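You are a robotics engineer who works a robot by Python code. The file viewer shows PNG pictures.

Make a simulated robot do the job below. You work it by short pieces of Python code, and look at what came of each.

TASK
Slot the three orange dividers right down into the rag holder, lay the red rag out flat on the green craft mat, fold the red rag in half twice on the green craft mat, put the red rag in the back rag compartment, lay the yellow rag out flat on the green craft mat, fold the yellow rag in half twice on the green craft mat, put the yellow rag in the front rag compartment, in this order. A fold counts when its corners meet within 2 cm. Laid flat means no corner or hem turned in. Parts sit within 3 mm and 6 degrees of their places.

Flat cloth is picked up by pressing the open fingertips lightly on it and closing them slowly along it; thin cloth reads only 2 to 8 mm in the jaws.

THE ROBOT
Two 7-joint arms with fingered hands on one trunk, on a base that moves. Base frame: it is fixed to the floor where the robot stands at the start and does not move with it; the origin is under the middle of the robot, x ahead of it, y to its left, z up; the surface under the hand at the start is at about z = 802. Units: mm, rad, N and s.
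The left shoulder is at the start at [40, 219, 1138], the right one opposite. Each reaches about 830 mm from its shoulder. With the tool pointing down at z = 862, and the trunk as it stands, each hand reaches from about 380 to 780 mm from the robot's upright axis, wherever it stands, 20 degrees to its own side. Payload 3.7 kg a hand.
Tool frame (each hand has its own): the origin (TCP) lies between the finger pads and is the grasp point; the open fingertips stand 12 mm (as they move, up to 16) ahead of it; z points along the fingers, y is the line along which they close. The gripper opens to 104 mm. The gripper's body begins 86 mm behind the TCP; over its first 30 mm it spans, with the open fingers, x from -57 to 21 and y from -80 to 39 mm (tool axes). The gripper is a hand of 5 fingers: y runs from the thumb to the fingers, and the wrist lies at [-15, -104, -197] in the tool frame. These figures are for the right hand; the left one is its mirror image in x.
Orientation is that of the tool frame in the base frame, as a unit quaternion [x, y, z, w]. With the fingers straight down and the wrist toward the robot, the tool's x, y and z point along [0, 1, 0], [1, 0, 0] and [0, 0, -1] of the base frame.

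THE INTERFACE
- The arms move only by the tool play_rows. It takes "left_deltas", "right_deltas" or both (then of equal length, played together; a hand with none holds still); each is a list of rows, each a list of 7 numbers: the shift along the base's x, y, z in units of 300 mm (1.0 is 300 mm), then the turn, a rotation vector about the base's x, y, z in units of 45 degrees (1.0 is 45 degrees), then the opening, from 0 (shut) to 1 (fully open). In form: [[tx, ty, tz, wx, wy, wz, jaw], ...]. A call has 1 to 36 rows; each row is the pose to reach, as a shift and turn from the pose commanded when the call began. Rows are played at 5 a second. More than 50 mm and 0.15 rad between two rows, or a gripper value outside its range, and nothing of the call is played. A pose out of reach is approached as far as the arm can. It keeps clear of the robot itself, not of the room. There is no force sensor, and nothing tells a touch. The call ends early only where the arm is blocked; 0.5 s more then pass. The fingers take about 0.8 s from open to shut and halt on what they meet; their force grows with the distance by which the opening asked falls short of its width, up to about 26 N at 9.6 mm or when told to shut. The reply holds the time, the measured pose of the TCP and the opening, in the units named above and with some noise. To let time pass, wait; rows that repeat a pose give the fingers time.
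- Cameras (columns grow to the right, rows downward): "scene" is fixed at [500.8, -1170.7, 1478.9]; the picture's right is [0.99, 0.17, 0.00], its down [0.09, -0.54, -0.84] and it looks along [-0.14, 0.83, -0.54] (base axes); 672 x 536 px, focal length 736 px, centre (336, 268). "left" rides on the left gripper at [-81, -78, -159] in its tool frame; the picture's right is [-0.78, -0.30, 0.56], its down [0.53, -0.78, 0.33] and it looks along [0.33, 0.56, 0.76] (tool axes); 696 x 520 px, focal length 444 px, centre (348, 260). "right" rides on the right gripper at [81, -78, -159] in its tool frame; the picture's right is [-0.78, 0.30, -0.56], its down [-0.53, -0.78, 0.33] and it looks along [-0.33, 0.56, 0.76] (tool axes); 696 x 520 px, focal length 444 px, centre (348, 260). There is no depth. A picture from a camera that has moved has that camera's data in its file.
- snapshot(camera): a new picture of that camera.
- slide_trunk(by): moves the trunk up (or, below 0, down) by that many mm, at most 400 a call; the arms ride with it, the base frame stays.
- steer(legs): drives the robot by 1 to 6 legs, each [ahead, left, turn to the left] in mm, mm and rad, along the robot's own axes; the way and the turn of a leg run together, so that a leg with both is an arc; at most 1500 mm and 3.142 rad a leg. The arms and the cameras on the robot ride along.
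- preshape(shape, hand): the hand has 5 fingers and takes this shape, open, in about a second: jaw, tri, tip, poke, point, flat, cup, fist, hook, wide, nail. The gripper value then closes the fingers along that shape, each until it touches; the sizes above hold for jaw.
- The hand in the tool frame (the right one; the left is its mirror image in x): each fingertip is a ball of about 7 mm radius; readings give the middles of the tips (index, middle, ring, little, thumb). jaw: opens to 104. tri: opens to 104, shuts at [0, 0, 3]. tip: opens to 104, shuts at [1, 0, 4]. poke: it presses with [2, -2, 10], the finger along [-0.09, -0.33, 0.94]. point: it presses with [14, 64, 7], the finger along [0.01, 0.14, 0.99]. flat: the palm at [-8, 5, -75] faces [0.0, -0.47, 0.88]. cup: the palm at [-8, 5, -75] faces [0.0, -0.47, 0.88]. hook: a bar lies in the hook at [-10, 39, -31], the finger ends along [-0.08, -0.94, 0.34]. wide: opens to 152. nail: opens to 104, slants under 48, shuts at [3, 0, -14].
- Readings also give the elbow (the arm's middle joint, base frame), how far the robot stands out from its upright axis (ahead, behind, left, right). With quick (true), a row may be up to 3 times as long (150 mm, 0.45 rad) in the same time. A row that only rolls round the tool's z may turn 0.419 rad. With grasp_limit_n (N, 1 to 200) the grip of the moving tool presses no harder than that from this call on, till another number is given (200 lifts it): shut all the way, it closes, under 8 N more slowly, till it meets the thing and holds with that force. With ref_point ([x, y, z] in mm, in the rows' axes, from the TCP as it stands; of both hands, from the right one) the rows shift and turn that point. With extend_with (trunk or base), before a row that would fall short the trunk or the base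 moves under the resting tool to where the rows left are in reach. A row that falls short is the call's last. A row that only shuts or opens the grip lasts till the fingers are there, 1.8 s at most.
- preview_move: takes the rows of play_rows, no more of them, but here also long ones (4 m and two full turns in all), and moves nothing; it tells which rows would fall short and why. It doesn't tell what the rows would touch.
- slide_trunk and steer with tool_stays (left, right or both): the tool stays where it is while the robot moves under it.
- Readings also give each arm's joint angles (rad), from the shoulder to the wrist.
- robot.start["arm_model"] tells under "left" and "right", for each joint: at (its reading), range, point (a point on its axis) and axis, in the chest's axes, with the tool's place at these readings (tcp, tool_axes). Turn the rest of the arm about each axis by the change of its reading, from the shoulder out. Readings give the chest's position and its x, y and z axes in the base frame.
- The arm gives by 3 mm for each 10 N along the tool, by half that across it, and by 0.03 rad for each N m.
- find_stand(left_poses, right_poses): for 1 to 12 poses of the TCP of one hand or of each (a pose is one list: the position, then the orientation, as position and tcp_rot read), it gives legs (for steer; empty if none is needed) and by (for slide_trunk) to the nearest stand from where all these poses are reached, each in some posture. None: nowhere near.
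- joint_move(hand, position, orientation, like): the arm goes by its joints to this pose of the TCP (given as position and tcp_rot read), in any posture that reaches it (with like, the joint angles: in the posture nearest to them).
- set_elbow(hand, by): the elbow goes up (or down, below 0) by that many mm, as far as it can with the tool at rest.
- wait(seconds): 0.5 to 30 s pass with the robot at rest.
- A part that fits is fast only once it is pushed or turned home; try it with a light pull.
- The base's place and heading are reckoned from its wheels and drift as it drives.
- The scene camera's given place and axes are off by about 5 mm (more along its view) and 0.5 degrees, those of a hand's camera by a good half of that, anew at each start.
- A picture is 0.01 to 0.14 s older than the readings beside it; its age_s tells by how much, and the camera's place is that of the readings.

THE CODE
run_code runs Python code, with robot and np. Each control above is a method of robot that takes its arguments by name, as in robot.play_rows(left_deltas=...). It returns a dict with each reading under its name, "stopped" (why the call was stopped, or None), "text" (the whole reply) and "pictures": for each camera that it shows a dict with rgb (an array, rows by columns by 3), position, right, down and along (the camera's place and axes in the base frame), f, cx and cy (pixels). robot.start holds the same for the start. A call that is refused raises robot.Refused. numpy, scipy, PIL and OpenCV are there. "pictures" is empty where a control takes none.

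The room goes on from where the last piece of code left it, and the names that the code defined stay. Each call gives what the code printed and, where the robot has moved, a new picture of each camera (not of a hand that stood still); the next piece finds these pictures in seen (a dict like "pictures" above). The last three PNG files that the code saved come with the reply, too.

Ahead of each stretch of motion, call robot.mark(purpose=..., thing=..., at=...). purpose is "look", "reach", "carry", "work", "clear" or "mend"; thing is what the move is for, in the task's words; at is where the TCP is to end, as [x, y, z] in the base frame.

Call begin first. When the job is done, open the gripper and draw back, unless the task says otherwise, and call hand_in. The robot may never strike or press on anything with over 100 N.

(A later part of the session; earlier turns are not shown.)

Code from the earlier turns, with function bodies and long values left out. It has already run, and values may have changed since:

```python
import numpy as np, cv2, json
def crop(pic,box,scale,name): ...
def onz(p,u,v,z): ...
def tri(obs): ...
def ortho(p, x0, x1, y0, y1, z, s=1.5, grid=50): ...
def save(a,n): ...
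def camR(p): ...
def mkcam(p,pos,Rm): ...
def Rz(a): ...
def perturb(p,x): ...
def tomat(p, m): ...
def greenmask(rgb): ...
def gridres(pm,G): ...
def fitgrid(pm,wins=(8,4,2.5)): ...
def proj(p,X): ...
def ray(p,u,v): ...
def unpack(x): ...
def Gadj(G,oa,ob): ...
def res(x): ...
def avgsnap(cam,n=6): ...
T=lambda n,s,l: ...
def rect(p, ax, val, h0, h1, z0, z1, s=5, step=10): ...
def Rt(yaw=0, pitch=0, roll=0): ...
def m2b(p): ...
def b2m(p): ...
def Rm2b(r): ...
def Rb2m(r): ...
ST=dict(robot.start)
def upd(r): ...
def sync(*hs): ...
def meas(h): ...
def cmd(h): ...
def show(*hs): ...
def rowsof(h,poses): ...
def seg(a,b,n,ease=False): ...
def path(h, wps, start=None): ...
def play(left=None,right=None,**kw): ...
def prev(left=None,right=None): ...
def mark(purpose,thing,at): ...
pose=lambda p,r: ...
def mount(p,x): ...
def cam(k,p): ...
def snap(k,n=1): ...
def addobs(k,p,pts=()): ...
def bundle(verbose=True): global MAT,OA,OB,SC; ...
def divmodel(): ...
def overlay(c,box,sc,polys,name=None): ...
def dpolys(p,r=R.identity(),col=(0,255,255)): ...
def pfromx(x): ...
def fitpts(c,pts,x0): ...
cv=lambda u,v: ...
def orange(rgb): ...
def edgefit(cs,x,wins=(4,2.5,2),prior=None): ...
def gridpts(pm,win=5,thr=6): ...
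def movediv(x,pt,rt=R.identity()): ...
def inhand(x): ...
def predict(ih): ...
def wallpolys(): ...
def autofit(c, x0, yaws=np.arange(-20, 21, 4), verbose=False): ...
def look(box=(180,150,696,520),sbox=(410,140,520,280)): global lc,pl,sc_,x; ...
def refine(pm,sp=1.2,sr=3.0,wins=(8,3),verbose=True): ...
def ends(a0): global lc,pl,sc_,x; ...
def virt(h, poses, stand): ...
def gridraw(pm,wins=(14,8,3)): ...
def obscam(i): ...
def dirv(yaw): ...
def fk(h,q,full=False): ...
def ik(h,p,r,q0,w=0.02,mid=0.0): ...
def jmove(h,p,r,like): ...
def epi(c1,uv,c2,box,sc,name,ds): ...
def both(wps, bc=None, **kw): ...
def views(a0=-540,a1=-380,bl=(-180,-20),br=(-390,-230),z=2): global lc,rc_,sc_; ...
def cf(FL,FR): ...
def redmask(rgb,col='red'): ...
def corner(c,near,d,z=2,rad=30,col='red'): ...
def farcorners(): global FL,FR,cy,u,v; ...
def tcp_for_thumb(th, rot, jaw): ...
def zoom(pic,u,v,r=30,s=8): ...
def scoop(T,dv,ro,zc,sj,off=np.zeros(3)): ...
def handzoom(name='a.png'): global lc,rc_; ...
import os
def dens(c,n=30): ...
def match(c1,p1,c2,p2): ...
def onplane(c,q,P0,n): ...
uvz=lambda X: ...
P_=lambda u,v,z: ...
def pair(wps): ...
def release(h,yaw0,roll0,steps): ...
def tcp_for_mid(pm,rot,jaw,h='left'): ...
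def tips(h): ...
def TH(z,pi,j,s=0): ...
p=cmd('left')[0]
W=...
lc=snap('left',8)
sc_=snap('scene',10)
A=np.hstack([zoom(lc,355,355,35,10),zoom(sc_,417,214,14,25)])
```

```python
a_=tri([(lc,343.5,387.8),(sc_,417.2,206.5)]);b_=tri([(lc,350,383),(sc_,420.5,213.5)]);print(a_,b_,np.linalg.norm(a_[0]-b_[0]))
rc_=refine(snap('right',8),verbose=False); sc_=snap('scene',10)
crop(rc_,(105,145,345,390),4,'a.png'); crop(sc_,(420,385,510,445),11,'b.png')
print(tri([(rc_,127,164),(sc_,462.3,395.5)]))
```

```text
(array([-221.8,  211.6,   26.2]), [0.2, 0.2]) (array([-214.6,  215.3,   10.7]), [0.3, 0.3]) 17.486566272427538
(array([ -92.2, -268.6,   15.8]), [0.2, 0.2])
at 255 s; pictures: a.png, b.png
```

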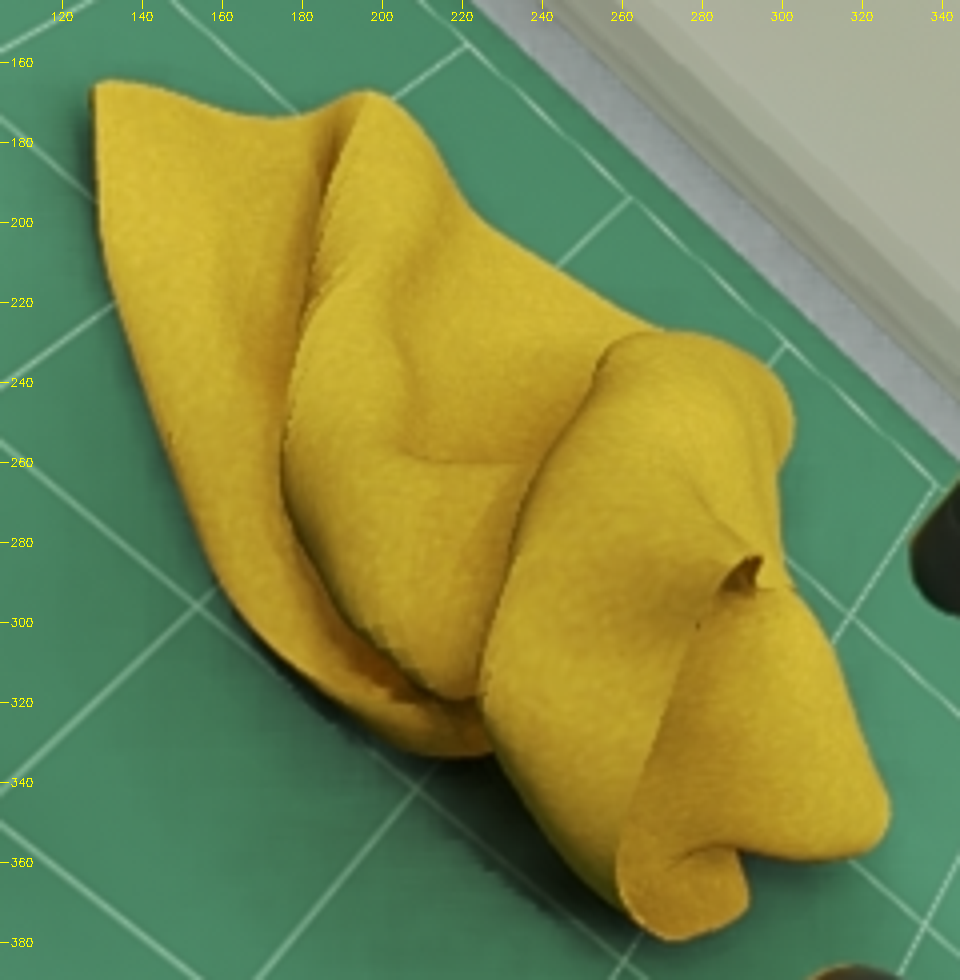

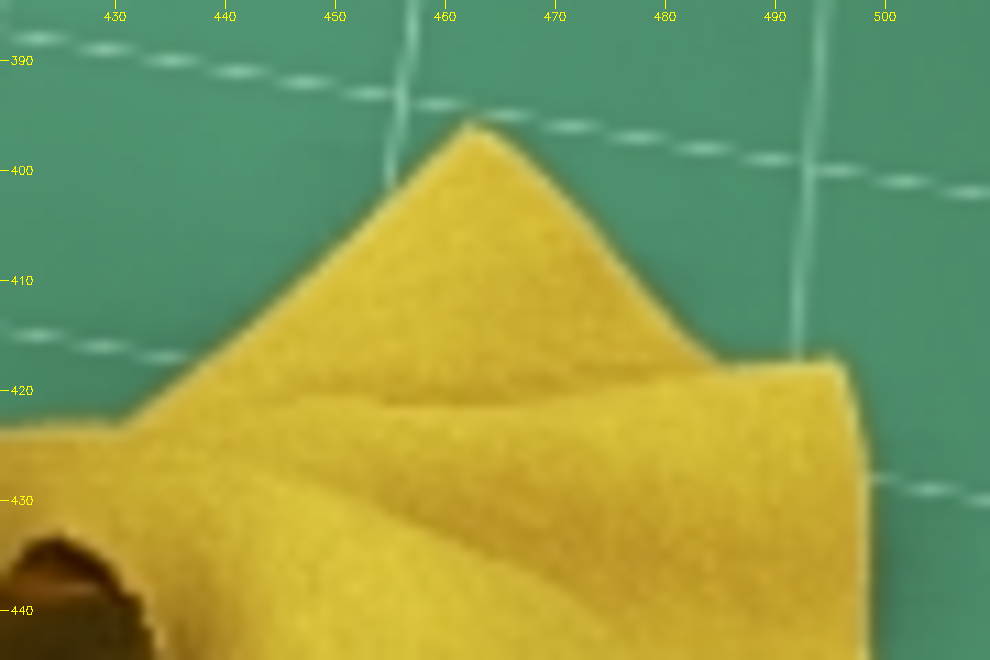

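```python
print(tri([(rc_,293,283.5),(sc_,424.5,433.5)]))
print(tri([(rc_,260,358),(sc_,392,455)]),tri([(rc_,272,379),(sc_,415,518)]),tri([(rc_,196,167),(sc_,496,417)]))
def epis(c1,q,c2,zs=(10,25,40,55,70)): return [(z,proj(c2,onz(c1,*q,z)).round().tolist()) for z in zs]
print(epis(rc_,(260,358),sc_)); print(epis(rc_,(230,290),sc_)); print(epis(rc_,(265,228),sc_));print(epis(rc_,(325,350),sc_))
save(ortho(rc_,-200,30,-520,-230,40,3.3,20),'a.png');save(ortho(sc_,-200,30,-520,-230,40,3.3,20),'b.png')
```

```text
(array([-126.1, -412.7,   82.6]), [1.3, 1.3])
(array([-161.5, -427.7,   52.7]), [2.3, 2.3]) (array([-129.9, -457.7,  -10.6]), [5.5, 5.5]) (array([ -47.6, -299.1,   16.3]), [0.4, 0.4])
[(10, [406.0, 492.0]), (25, [400.0, 480.0]), (40, [393.0, 467.0]), (55, [387.0, 454.0]), (70, [381.0, 441.0])]
[(10, [436.0, 464.0]), (25, [428.0, 453.0]), (40, [421.0, 442.0]), (55, [413.0, 431.0]), (70, [406.0, 420.0])]
[(10, [498.0, 467.0]), (25, [488.0, 456.0]), (40, [478.0, 445.0]), (55, [467.0, 433.0]), (70, [457.0, 422.0])]
[(10, [440.0, 530.0]), (25, [432.0, 515.0]), (40, [424.0, 500.0]), (55, [416.0, 485.0]), (70, [408.0, 470.0])]
at 255 s; pictures: a.png, b.png
```

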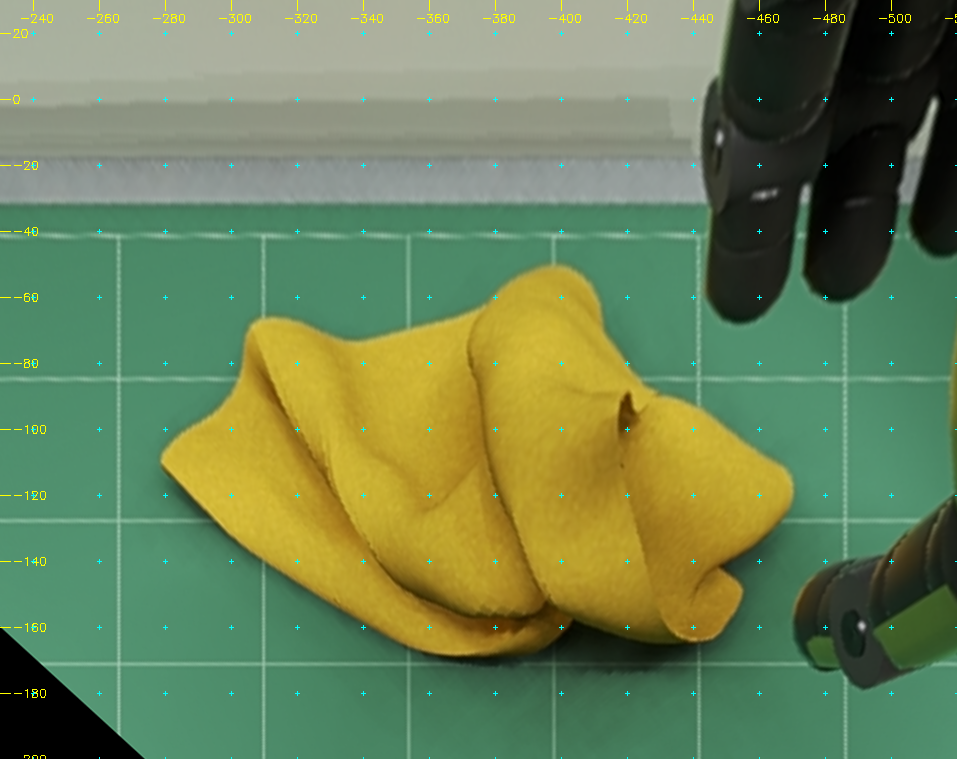

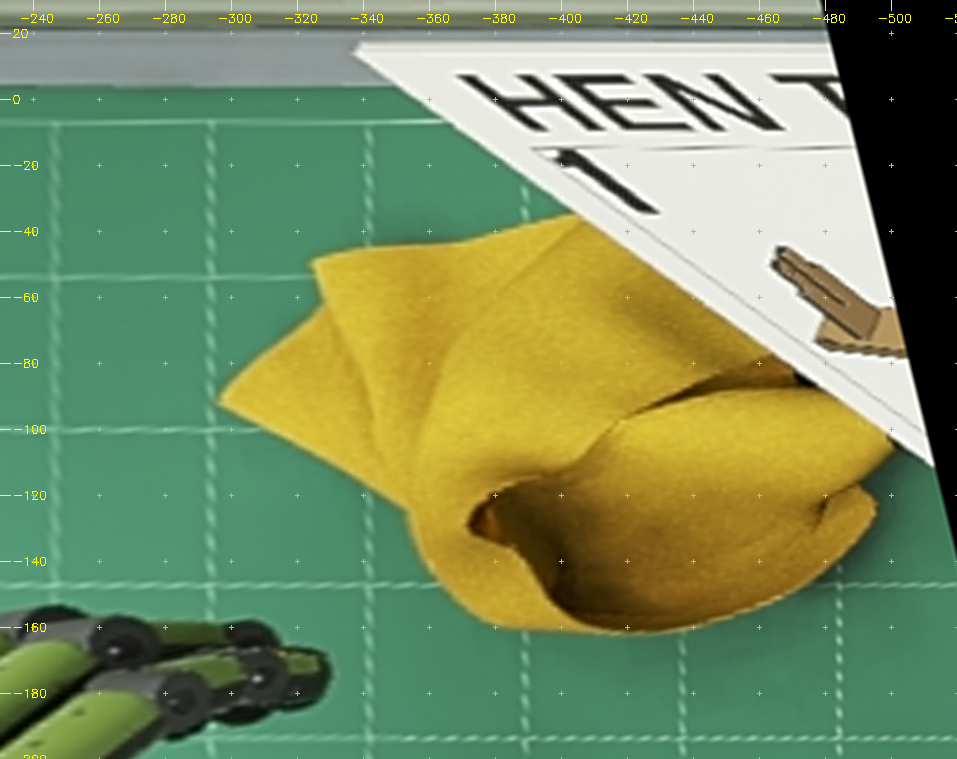

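```python
G=np.array([-127,-400,65.]); rr=Rt(8,6,0)
PR=path('right',[(G+[-14,-6,52],rr,0.52,25),(G+[-2,0,14],rr,0.52,20),(G,rr,0.5,14)])
PR+=[(G,rr,j) for j in (0.38,0.26,0.14,0.04,0,0,0)]
PL=seg((*cmd('left'),0.4),(np.array([-245,140,150]),Rt(0,5,-8),0.4),3)
PL+=seg(PL[-1],(np.array([-290,-90,230]),Rt(0,10,-55),0.36),len(PR)-3,True)
t=prev(left=PL,right=PR);print(len(PL),t[:200])
if t.startswith('every'):
    mark('reach','yellow rag',G); play(left=PL,right=PR,grasp_limit_n=9); show()
```

```text
15 every row is in reach
left fingertips at the last pose, as now bent (base frame): [[396.0, -253.0, 1041.0], [399.0, -243.0, 1027.0], [402.0, -231.0, 1016.0], [406.0, -213.0, 1011.0], [341.0, -244.0, 1
left at [-291.51  -90.85  229.09] err [-1.51 -0.85 -0.91] rot err deg [0.29 0.11 0.16] gap 36.9 q [1.728, 1.225, -1.843, 1.929, 1.854, -0.23, 0.74] t 259.3
right at [-128.62 -403.39   64.99] err [-1.62 -3.39 -0.01] rot err deg [-0.    0.24  0.45] gap 9.9 q [1.522, 0.436, -1.787, 1.121, 1.101, -0.737, 0.813] t 259.3
at 259 s; pictures: scene, right, left
```

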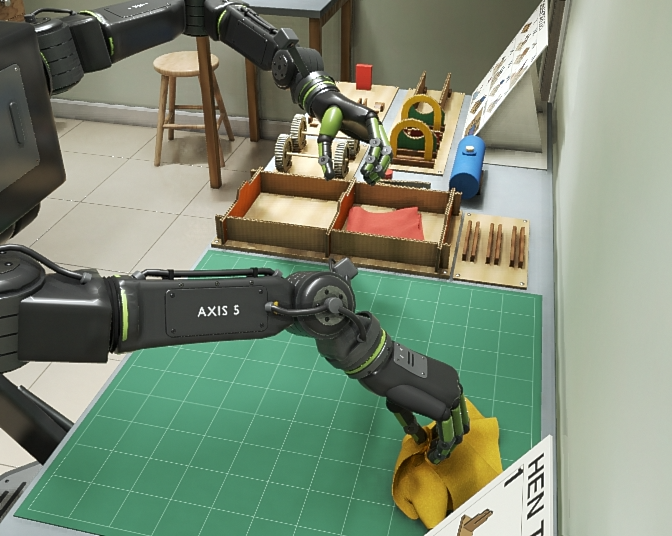

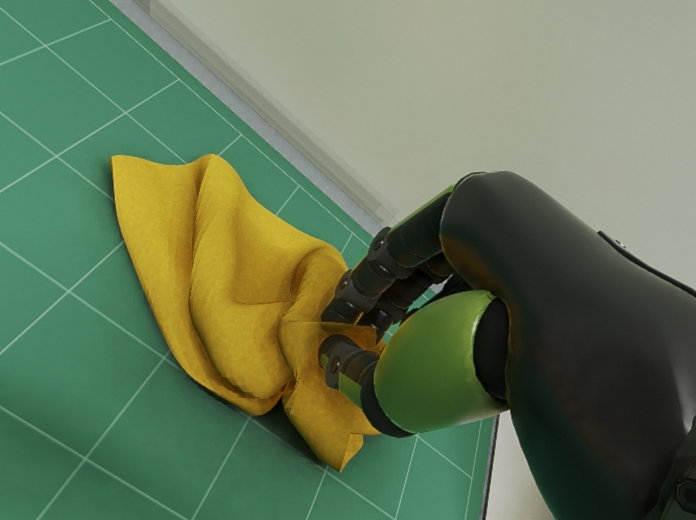

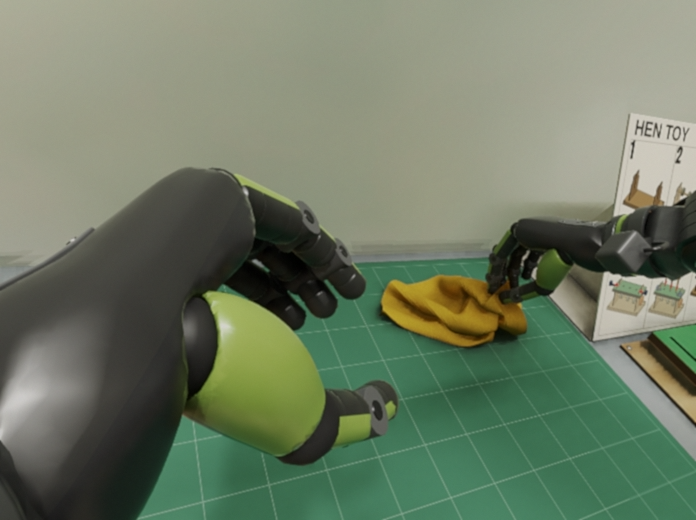

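```python
W=[(G+[-1,0,10],None,0,5),(G+[-12,10,70],Rt(6,8,4),0,20),(np.array([-215,-315,380]),Rt(0,12,25),0,34)]
PR=path('right',W);t=prev(right=PR);print(len(PR),t[:200])
if t.startswith('every'):
    mark('carry','yellow rag',W[-1][0]); play(right=PR); show('right')
    lc=snap('left',4); sc_=snap('scene',4); crop(sc_,(300,130,520,430),3.4,'a.png')
```

```text
15 every row is in reach
right fingertips at the last pose, as now bent (base frame): [[438.0, -471.0, 1185.0], [439.0, -485.0, 1178.0], [436.0, -501.0, 1173.0], [435.0, -520.0, 1178.0], [423.0, -474.0, 
right at [-216.63 -315.64  382.49] err [-1.63 -0.64  2.49] rot err deg [-0.32  0.52  0.39] gap 5.8 q [1.934, 0.576, -1.484, 1.52, 1.361, -1.061, 1.152] t 263.1
at 263 s; pictures: scene, right, a.png
```

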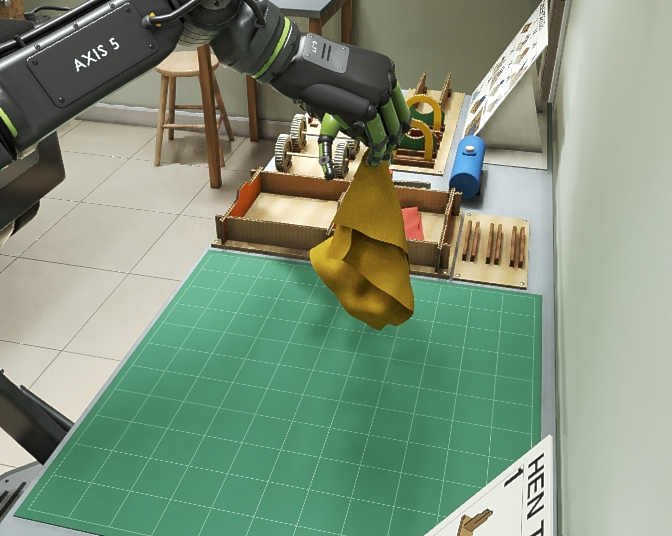

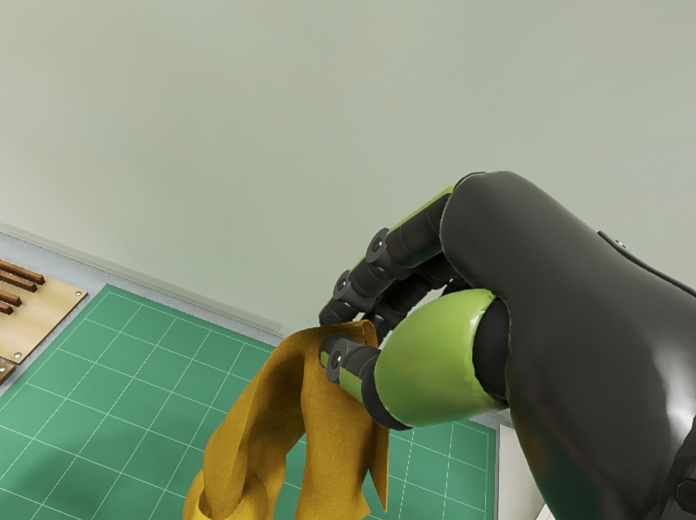

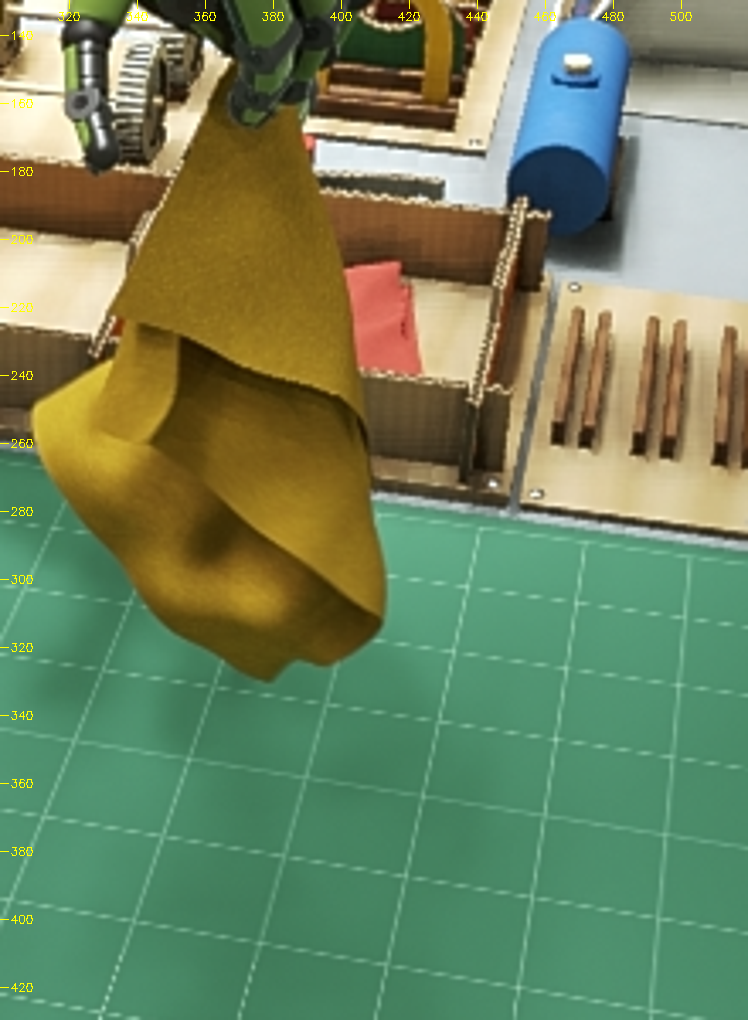

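```python
lc=snap('left',6); sc_=snap('scene',8); rc_=snap('right',6)
save(lc['rgb'],'a.png'); crop(sc_,(300,140,430,340),5,'b.png'); crop(lc,(330,20,620,300),3.5,'c.png')
```

```text
at 267 s; pictures: a.png, b.png, c.png
```

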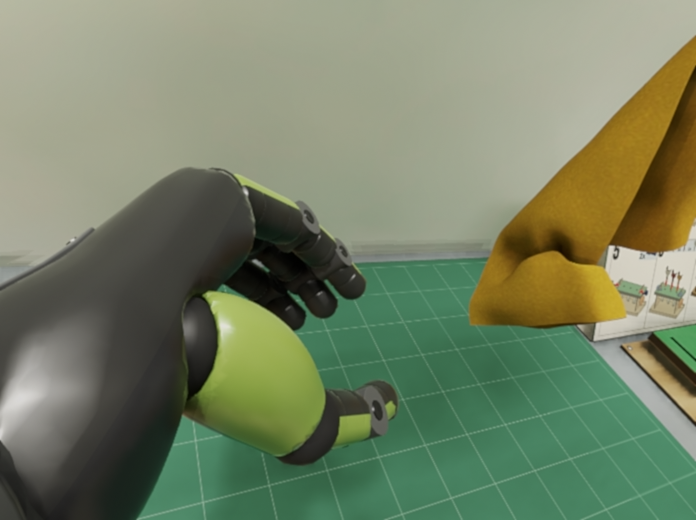

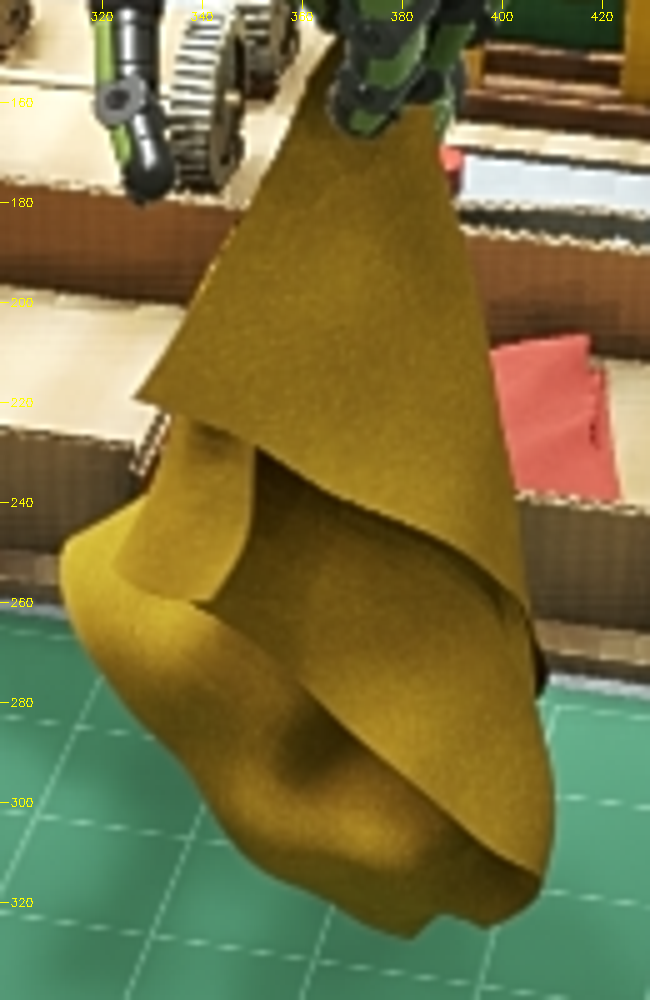

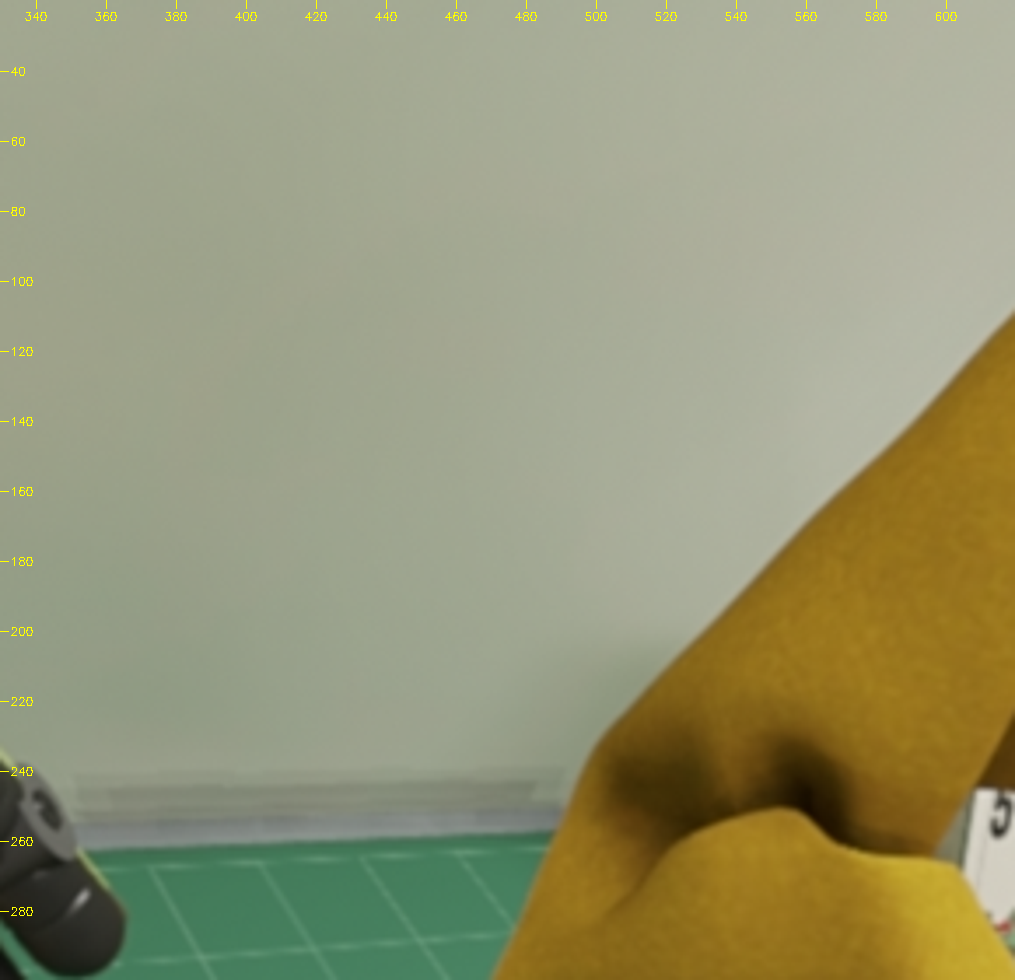

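```python
lc=snap('left',4); sc_=snap('scene',4); rc_=snap('right',4)
crop(lc,(450,20,696,350),3,'a.png'); crop(rc_,(160,300,420,520),4,'b.png');crop(sc_,(300,140,430,340),5,'c.png')
print(tri([(lc,469,324),(sc_,382,327)]),tri([(lc,625,315),(sc_,312,253)]))
o=np.array(sc_['position'])
for z in (240,255,270,285): 
    X=onz(sc_,326.5,219.5,z); print(z,X,np.linalg.norm(X-meas('right')[0]).round(),proj(lc,X),proj(rc_,X))
```

```text
(array([-201.5, -273.8,  111.5]), [0.3, 0.3]) (array([-287.5, -287. ,  215.9]), [0.6, 0.6])
240 [-280.62 -246.13  240.  ] 171.0 [598.53 284.79] [140.27 531.52]
255 [-274.11 -272.    255.  ] 147.0 [634.87 256.41] [189.24 528.97]
270 [-267.61 -297.86  270.  ] 125.0 [669.49 229.37] [241.   526.29]
285 [-261.1  -323.73  285.  ] 107.0 [702.52 203.58] [295.78 523.44]
at 267 s; pictures: a.png, b.png, c.png
```

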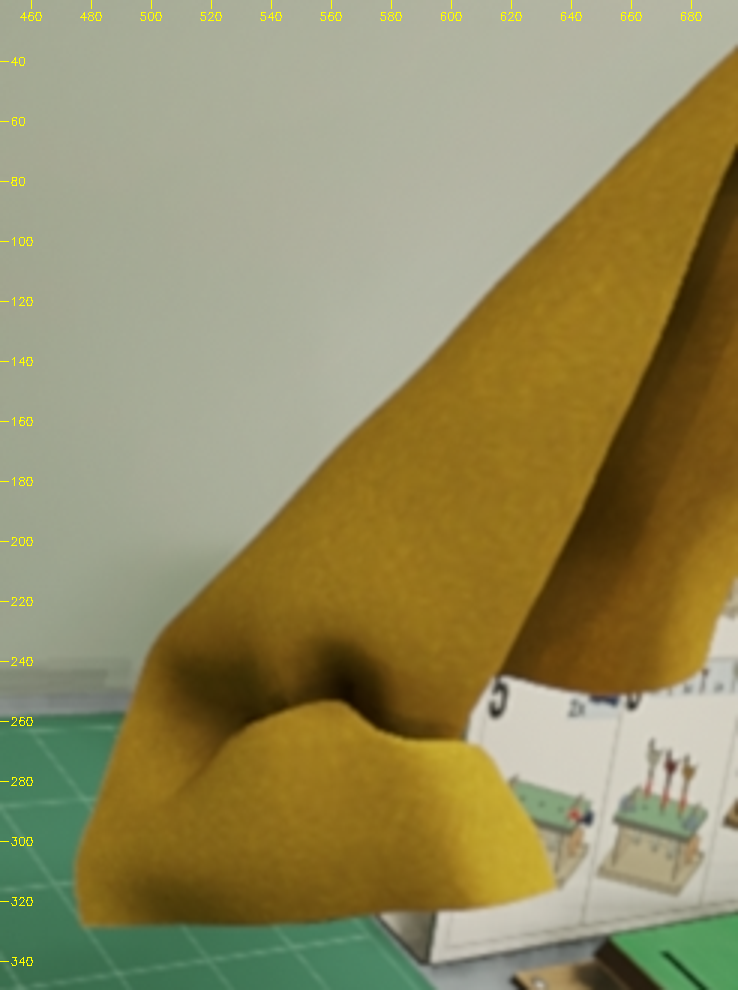

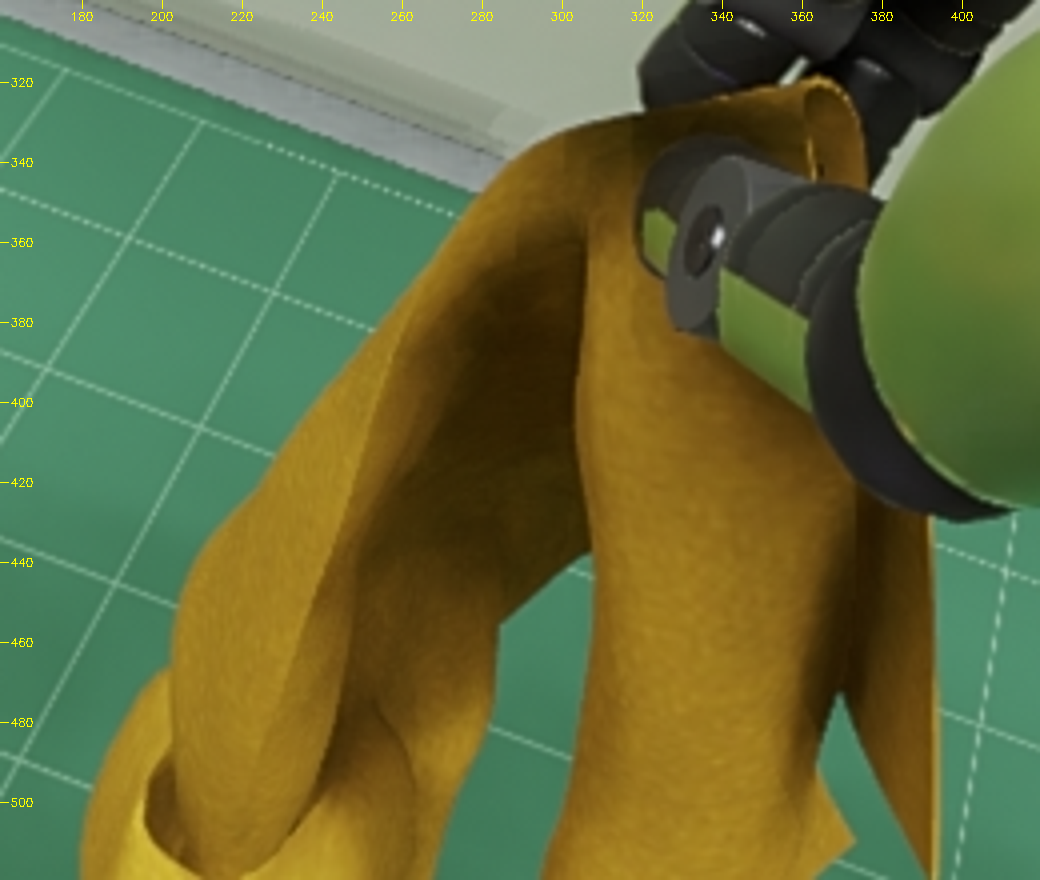

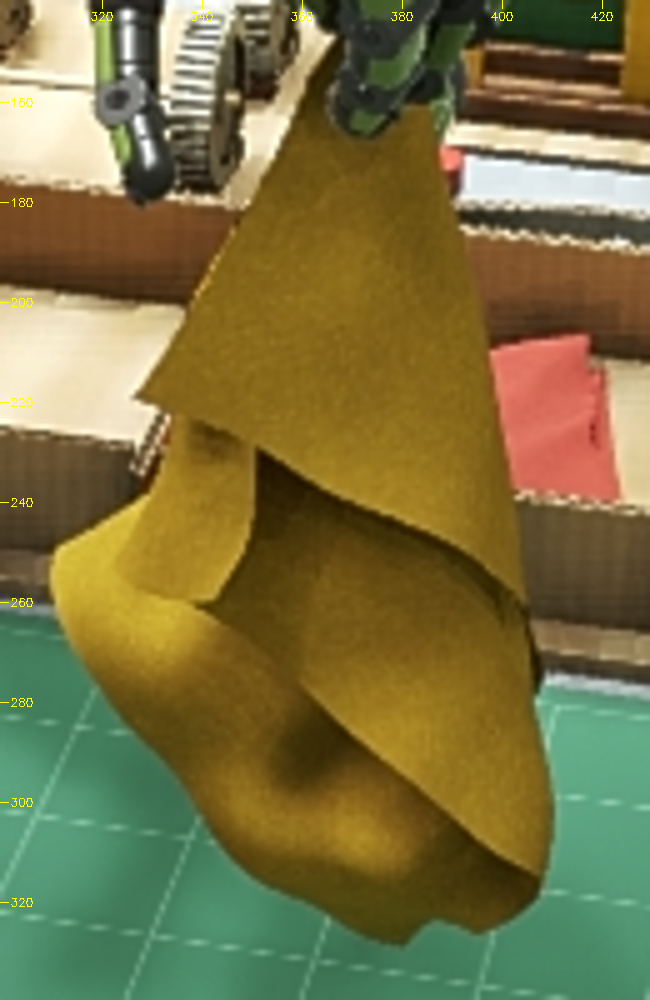

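```python
PR=path('right',[(np.array([-225,-305,420]),Rt(75,22,5),0,25)])
PL=seg((*cmd('left'),0.36),(np.array([-275,-190,165]),Rt(0,8,-65),0.36),len(PR),True)
t=prev(left=PL,right=PR);print(len(PR),t[:200])
if t.startswith('every'):
    mark('reach','yellow rag',PL[-1][0]); play(left=PL,right=PR); show()
    lc=snap('left',3); sc_=snap('scene',3); crop(sc_,(280,110,440,330),4.5,'a.png')
```

```text
10 every row is in reach
left fingertips at the last pose, as now bent (base frame): [[402.0, -353.0, 975.0], [405.0, -346.0, 960.0], [408.0, -336.0, 948.0], [413.0, -319.0, 940.0], [351.0, -346.0, 963.0
left at [-275.36 -189.93  165.99] err [-0.36  0.07  0.99] rot err deg [ 0.14  0.19 -0.03] gap 36.9 q [1.698, 0.888, -2.142, 1.833, 1.95, 0.237, 0.798] t 270.0
right at [-224.2  -306.77  421.29] err [ 0.8  -1.77  1.29] rot err deg [-0.47 -0.04  0.18] gap 3.8 q [1.794, 0.298, -1.056, 0.726, 2.075, -1.44, -0.724] t 270.0
at 270 s; pictures: scene, right, left, a.png
```

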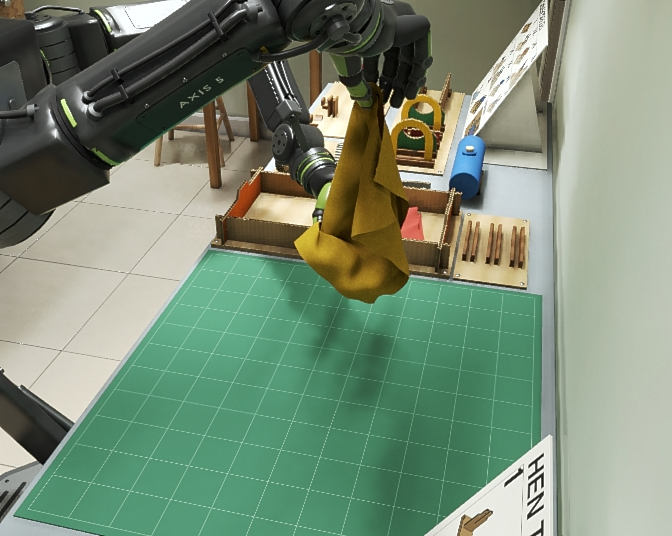

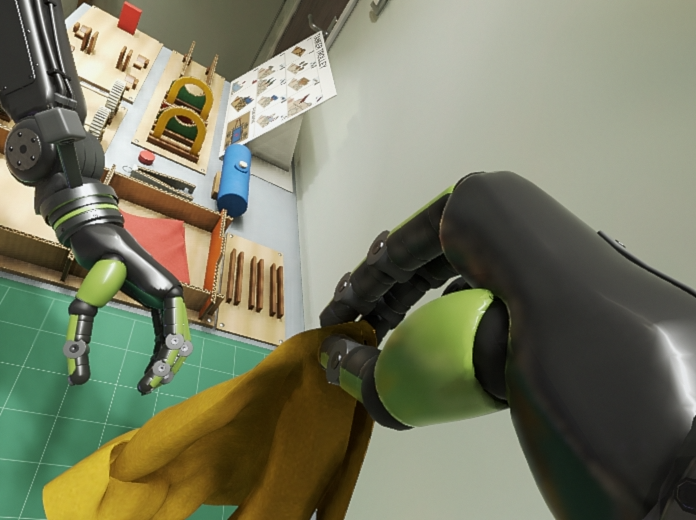

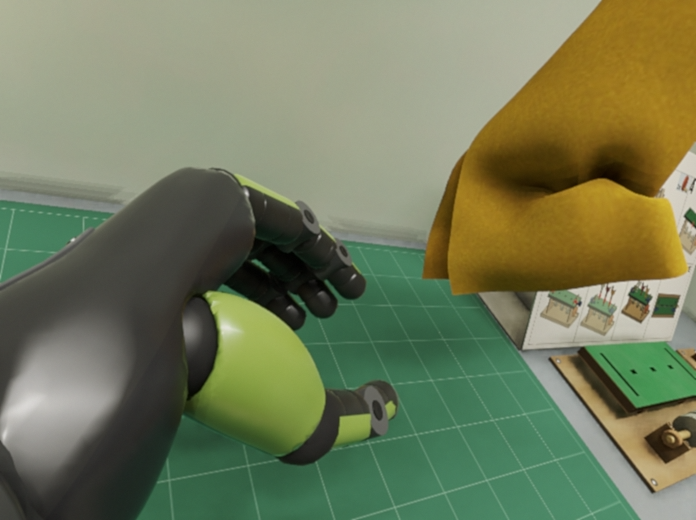

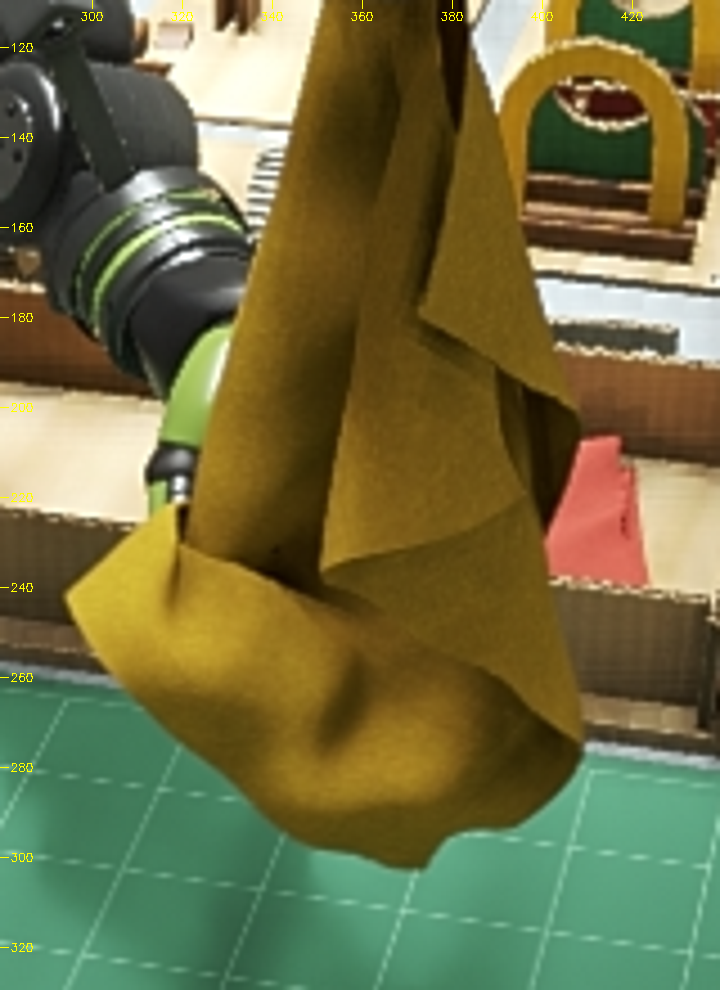

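```python
lc=snap('left',6); sc_=snap('scene',6); rc_=snap('right',6)
crop(lc,(410,110,696,320),4.2,'a.png'); crop(rc_,(20,380,260,520),5,'b.png');crop(sc_,(285,160,425,320),6.5,'c.png')
```

```text
at 270 s; pictures: a.png, b.png, c.png
```

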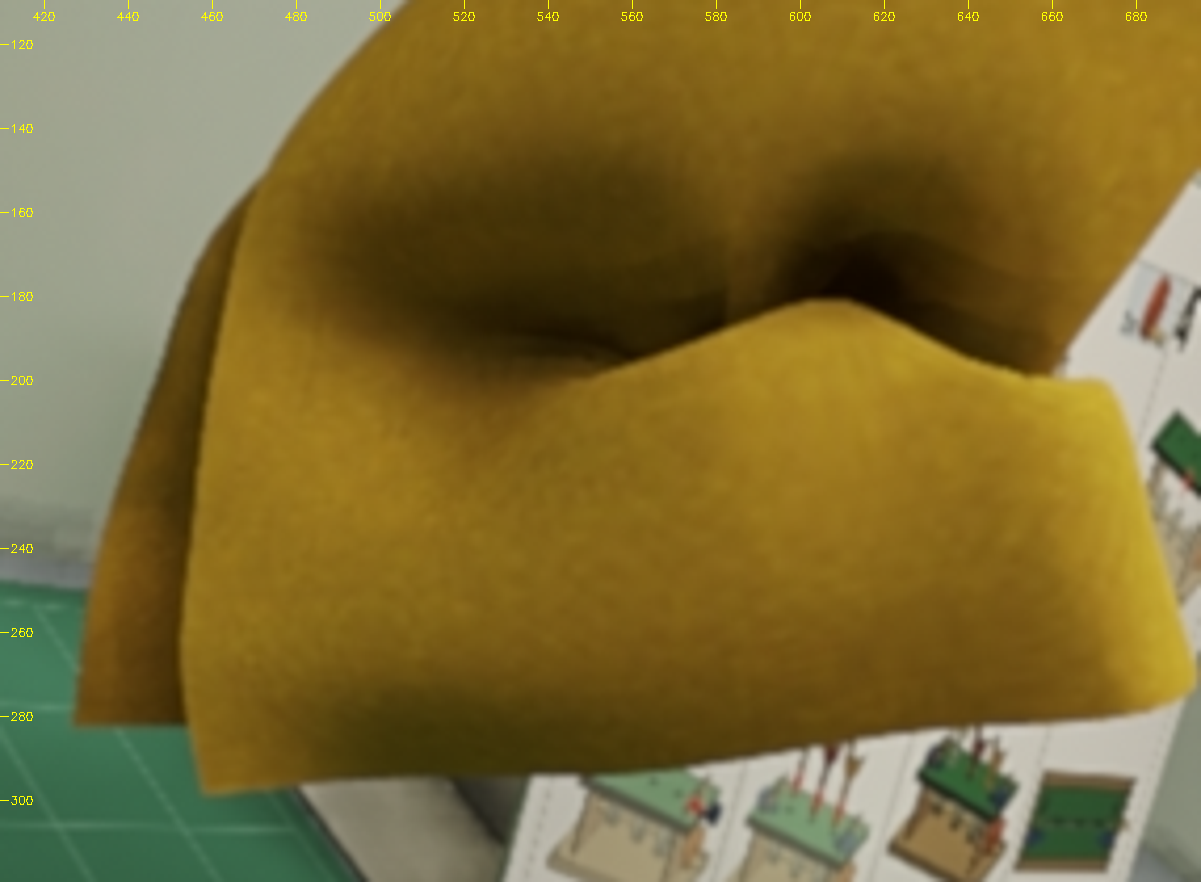

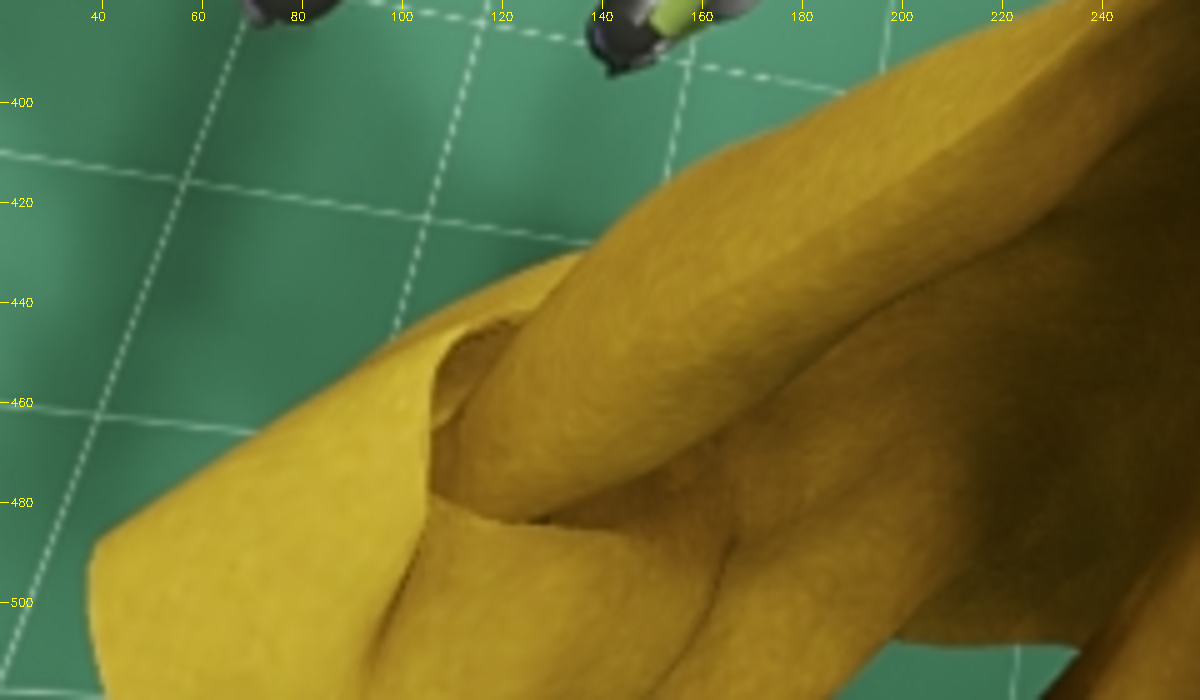

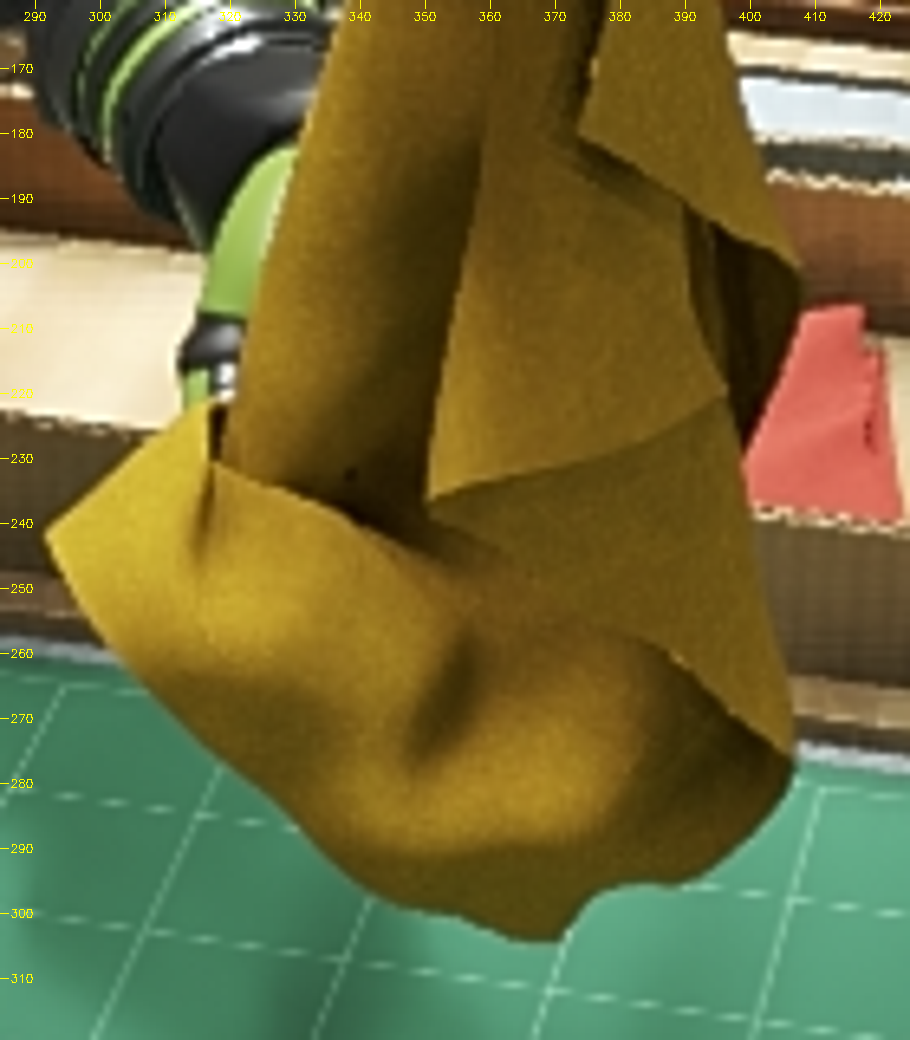

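```python
p,r_=cmd('right')
PR=[(p+[0,0,dz],r_,0.0) for dz in (35,35,-85,-85,35,35,-85,-85,-20,0)]
mark('work','yellow rag',p); play(right=PR,quick=True); show('right')
lc=snap('left',2); sc_=snap('scene',2); crop(sc_,(280,110,440,370),4,'a.png'); save(lc['rgb'],'b.png')
```

```text
right at [-224.04 -307.66  417.49] err [ 0.96 -2.66 -2.51] rot err deg [-0.35  0.06  0.21] gap 3.8 q [1.787, 0.304, -1.047, 0.733, 2.068, -1.443, -0.724] t 273.6
at 274 s; pictures: scene, a.png, b.png
```

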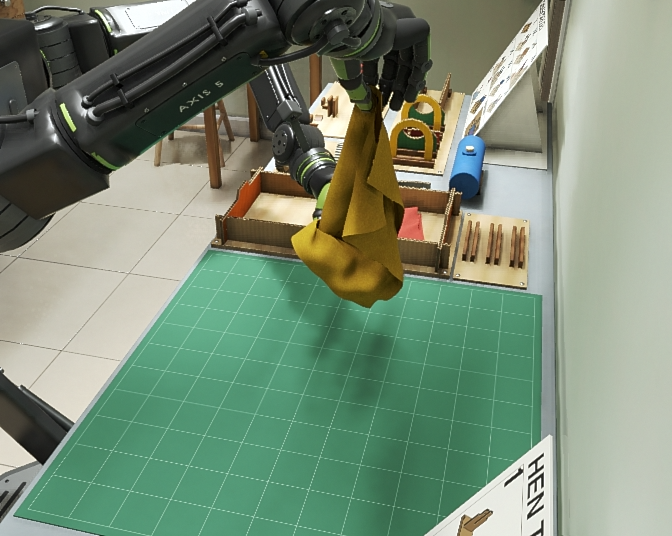

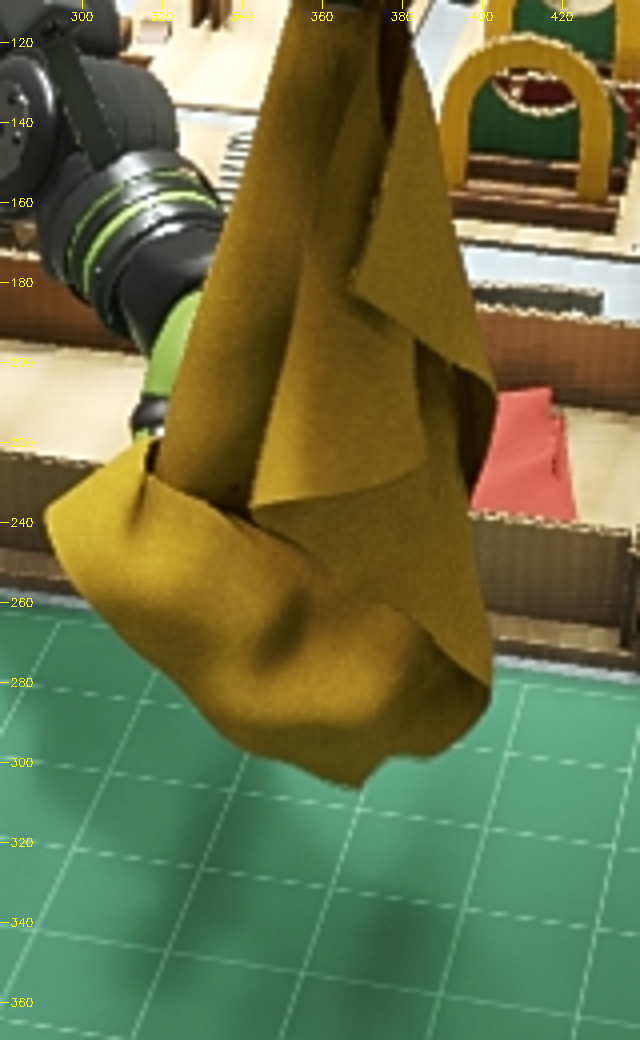

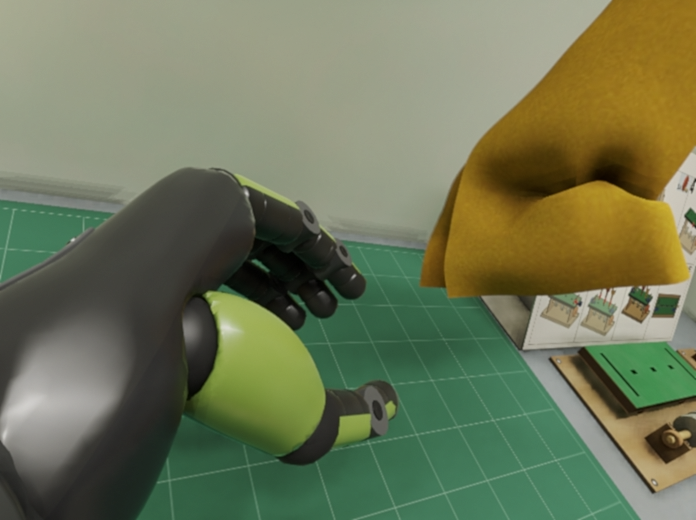

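```python
lc=snap('left',4); sc_=snap('scene',4); rc_=snap('right',4)
A=np.hstack([zoom(lc,660,240,35,7),zoom(lc,445,270,35,7),zoom(rc_,60,485,35,7)]);B=np.hstack([zoom(sc_,305,235,24,490/48)[:490,:490],zoom(sc_,380,290,24,490/48)[:490,:490],zoom(sc_,350,230,24,490/48)[:490,:490]]);os.remove('t.png');save(np.vstack([A[:,:B.shape[1]],B]),'a.png')
print(meas('right')[0])
```

```text
[-224.04 -307.66  417.49]
at 277 s; pictures: a.png
```

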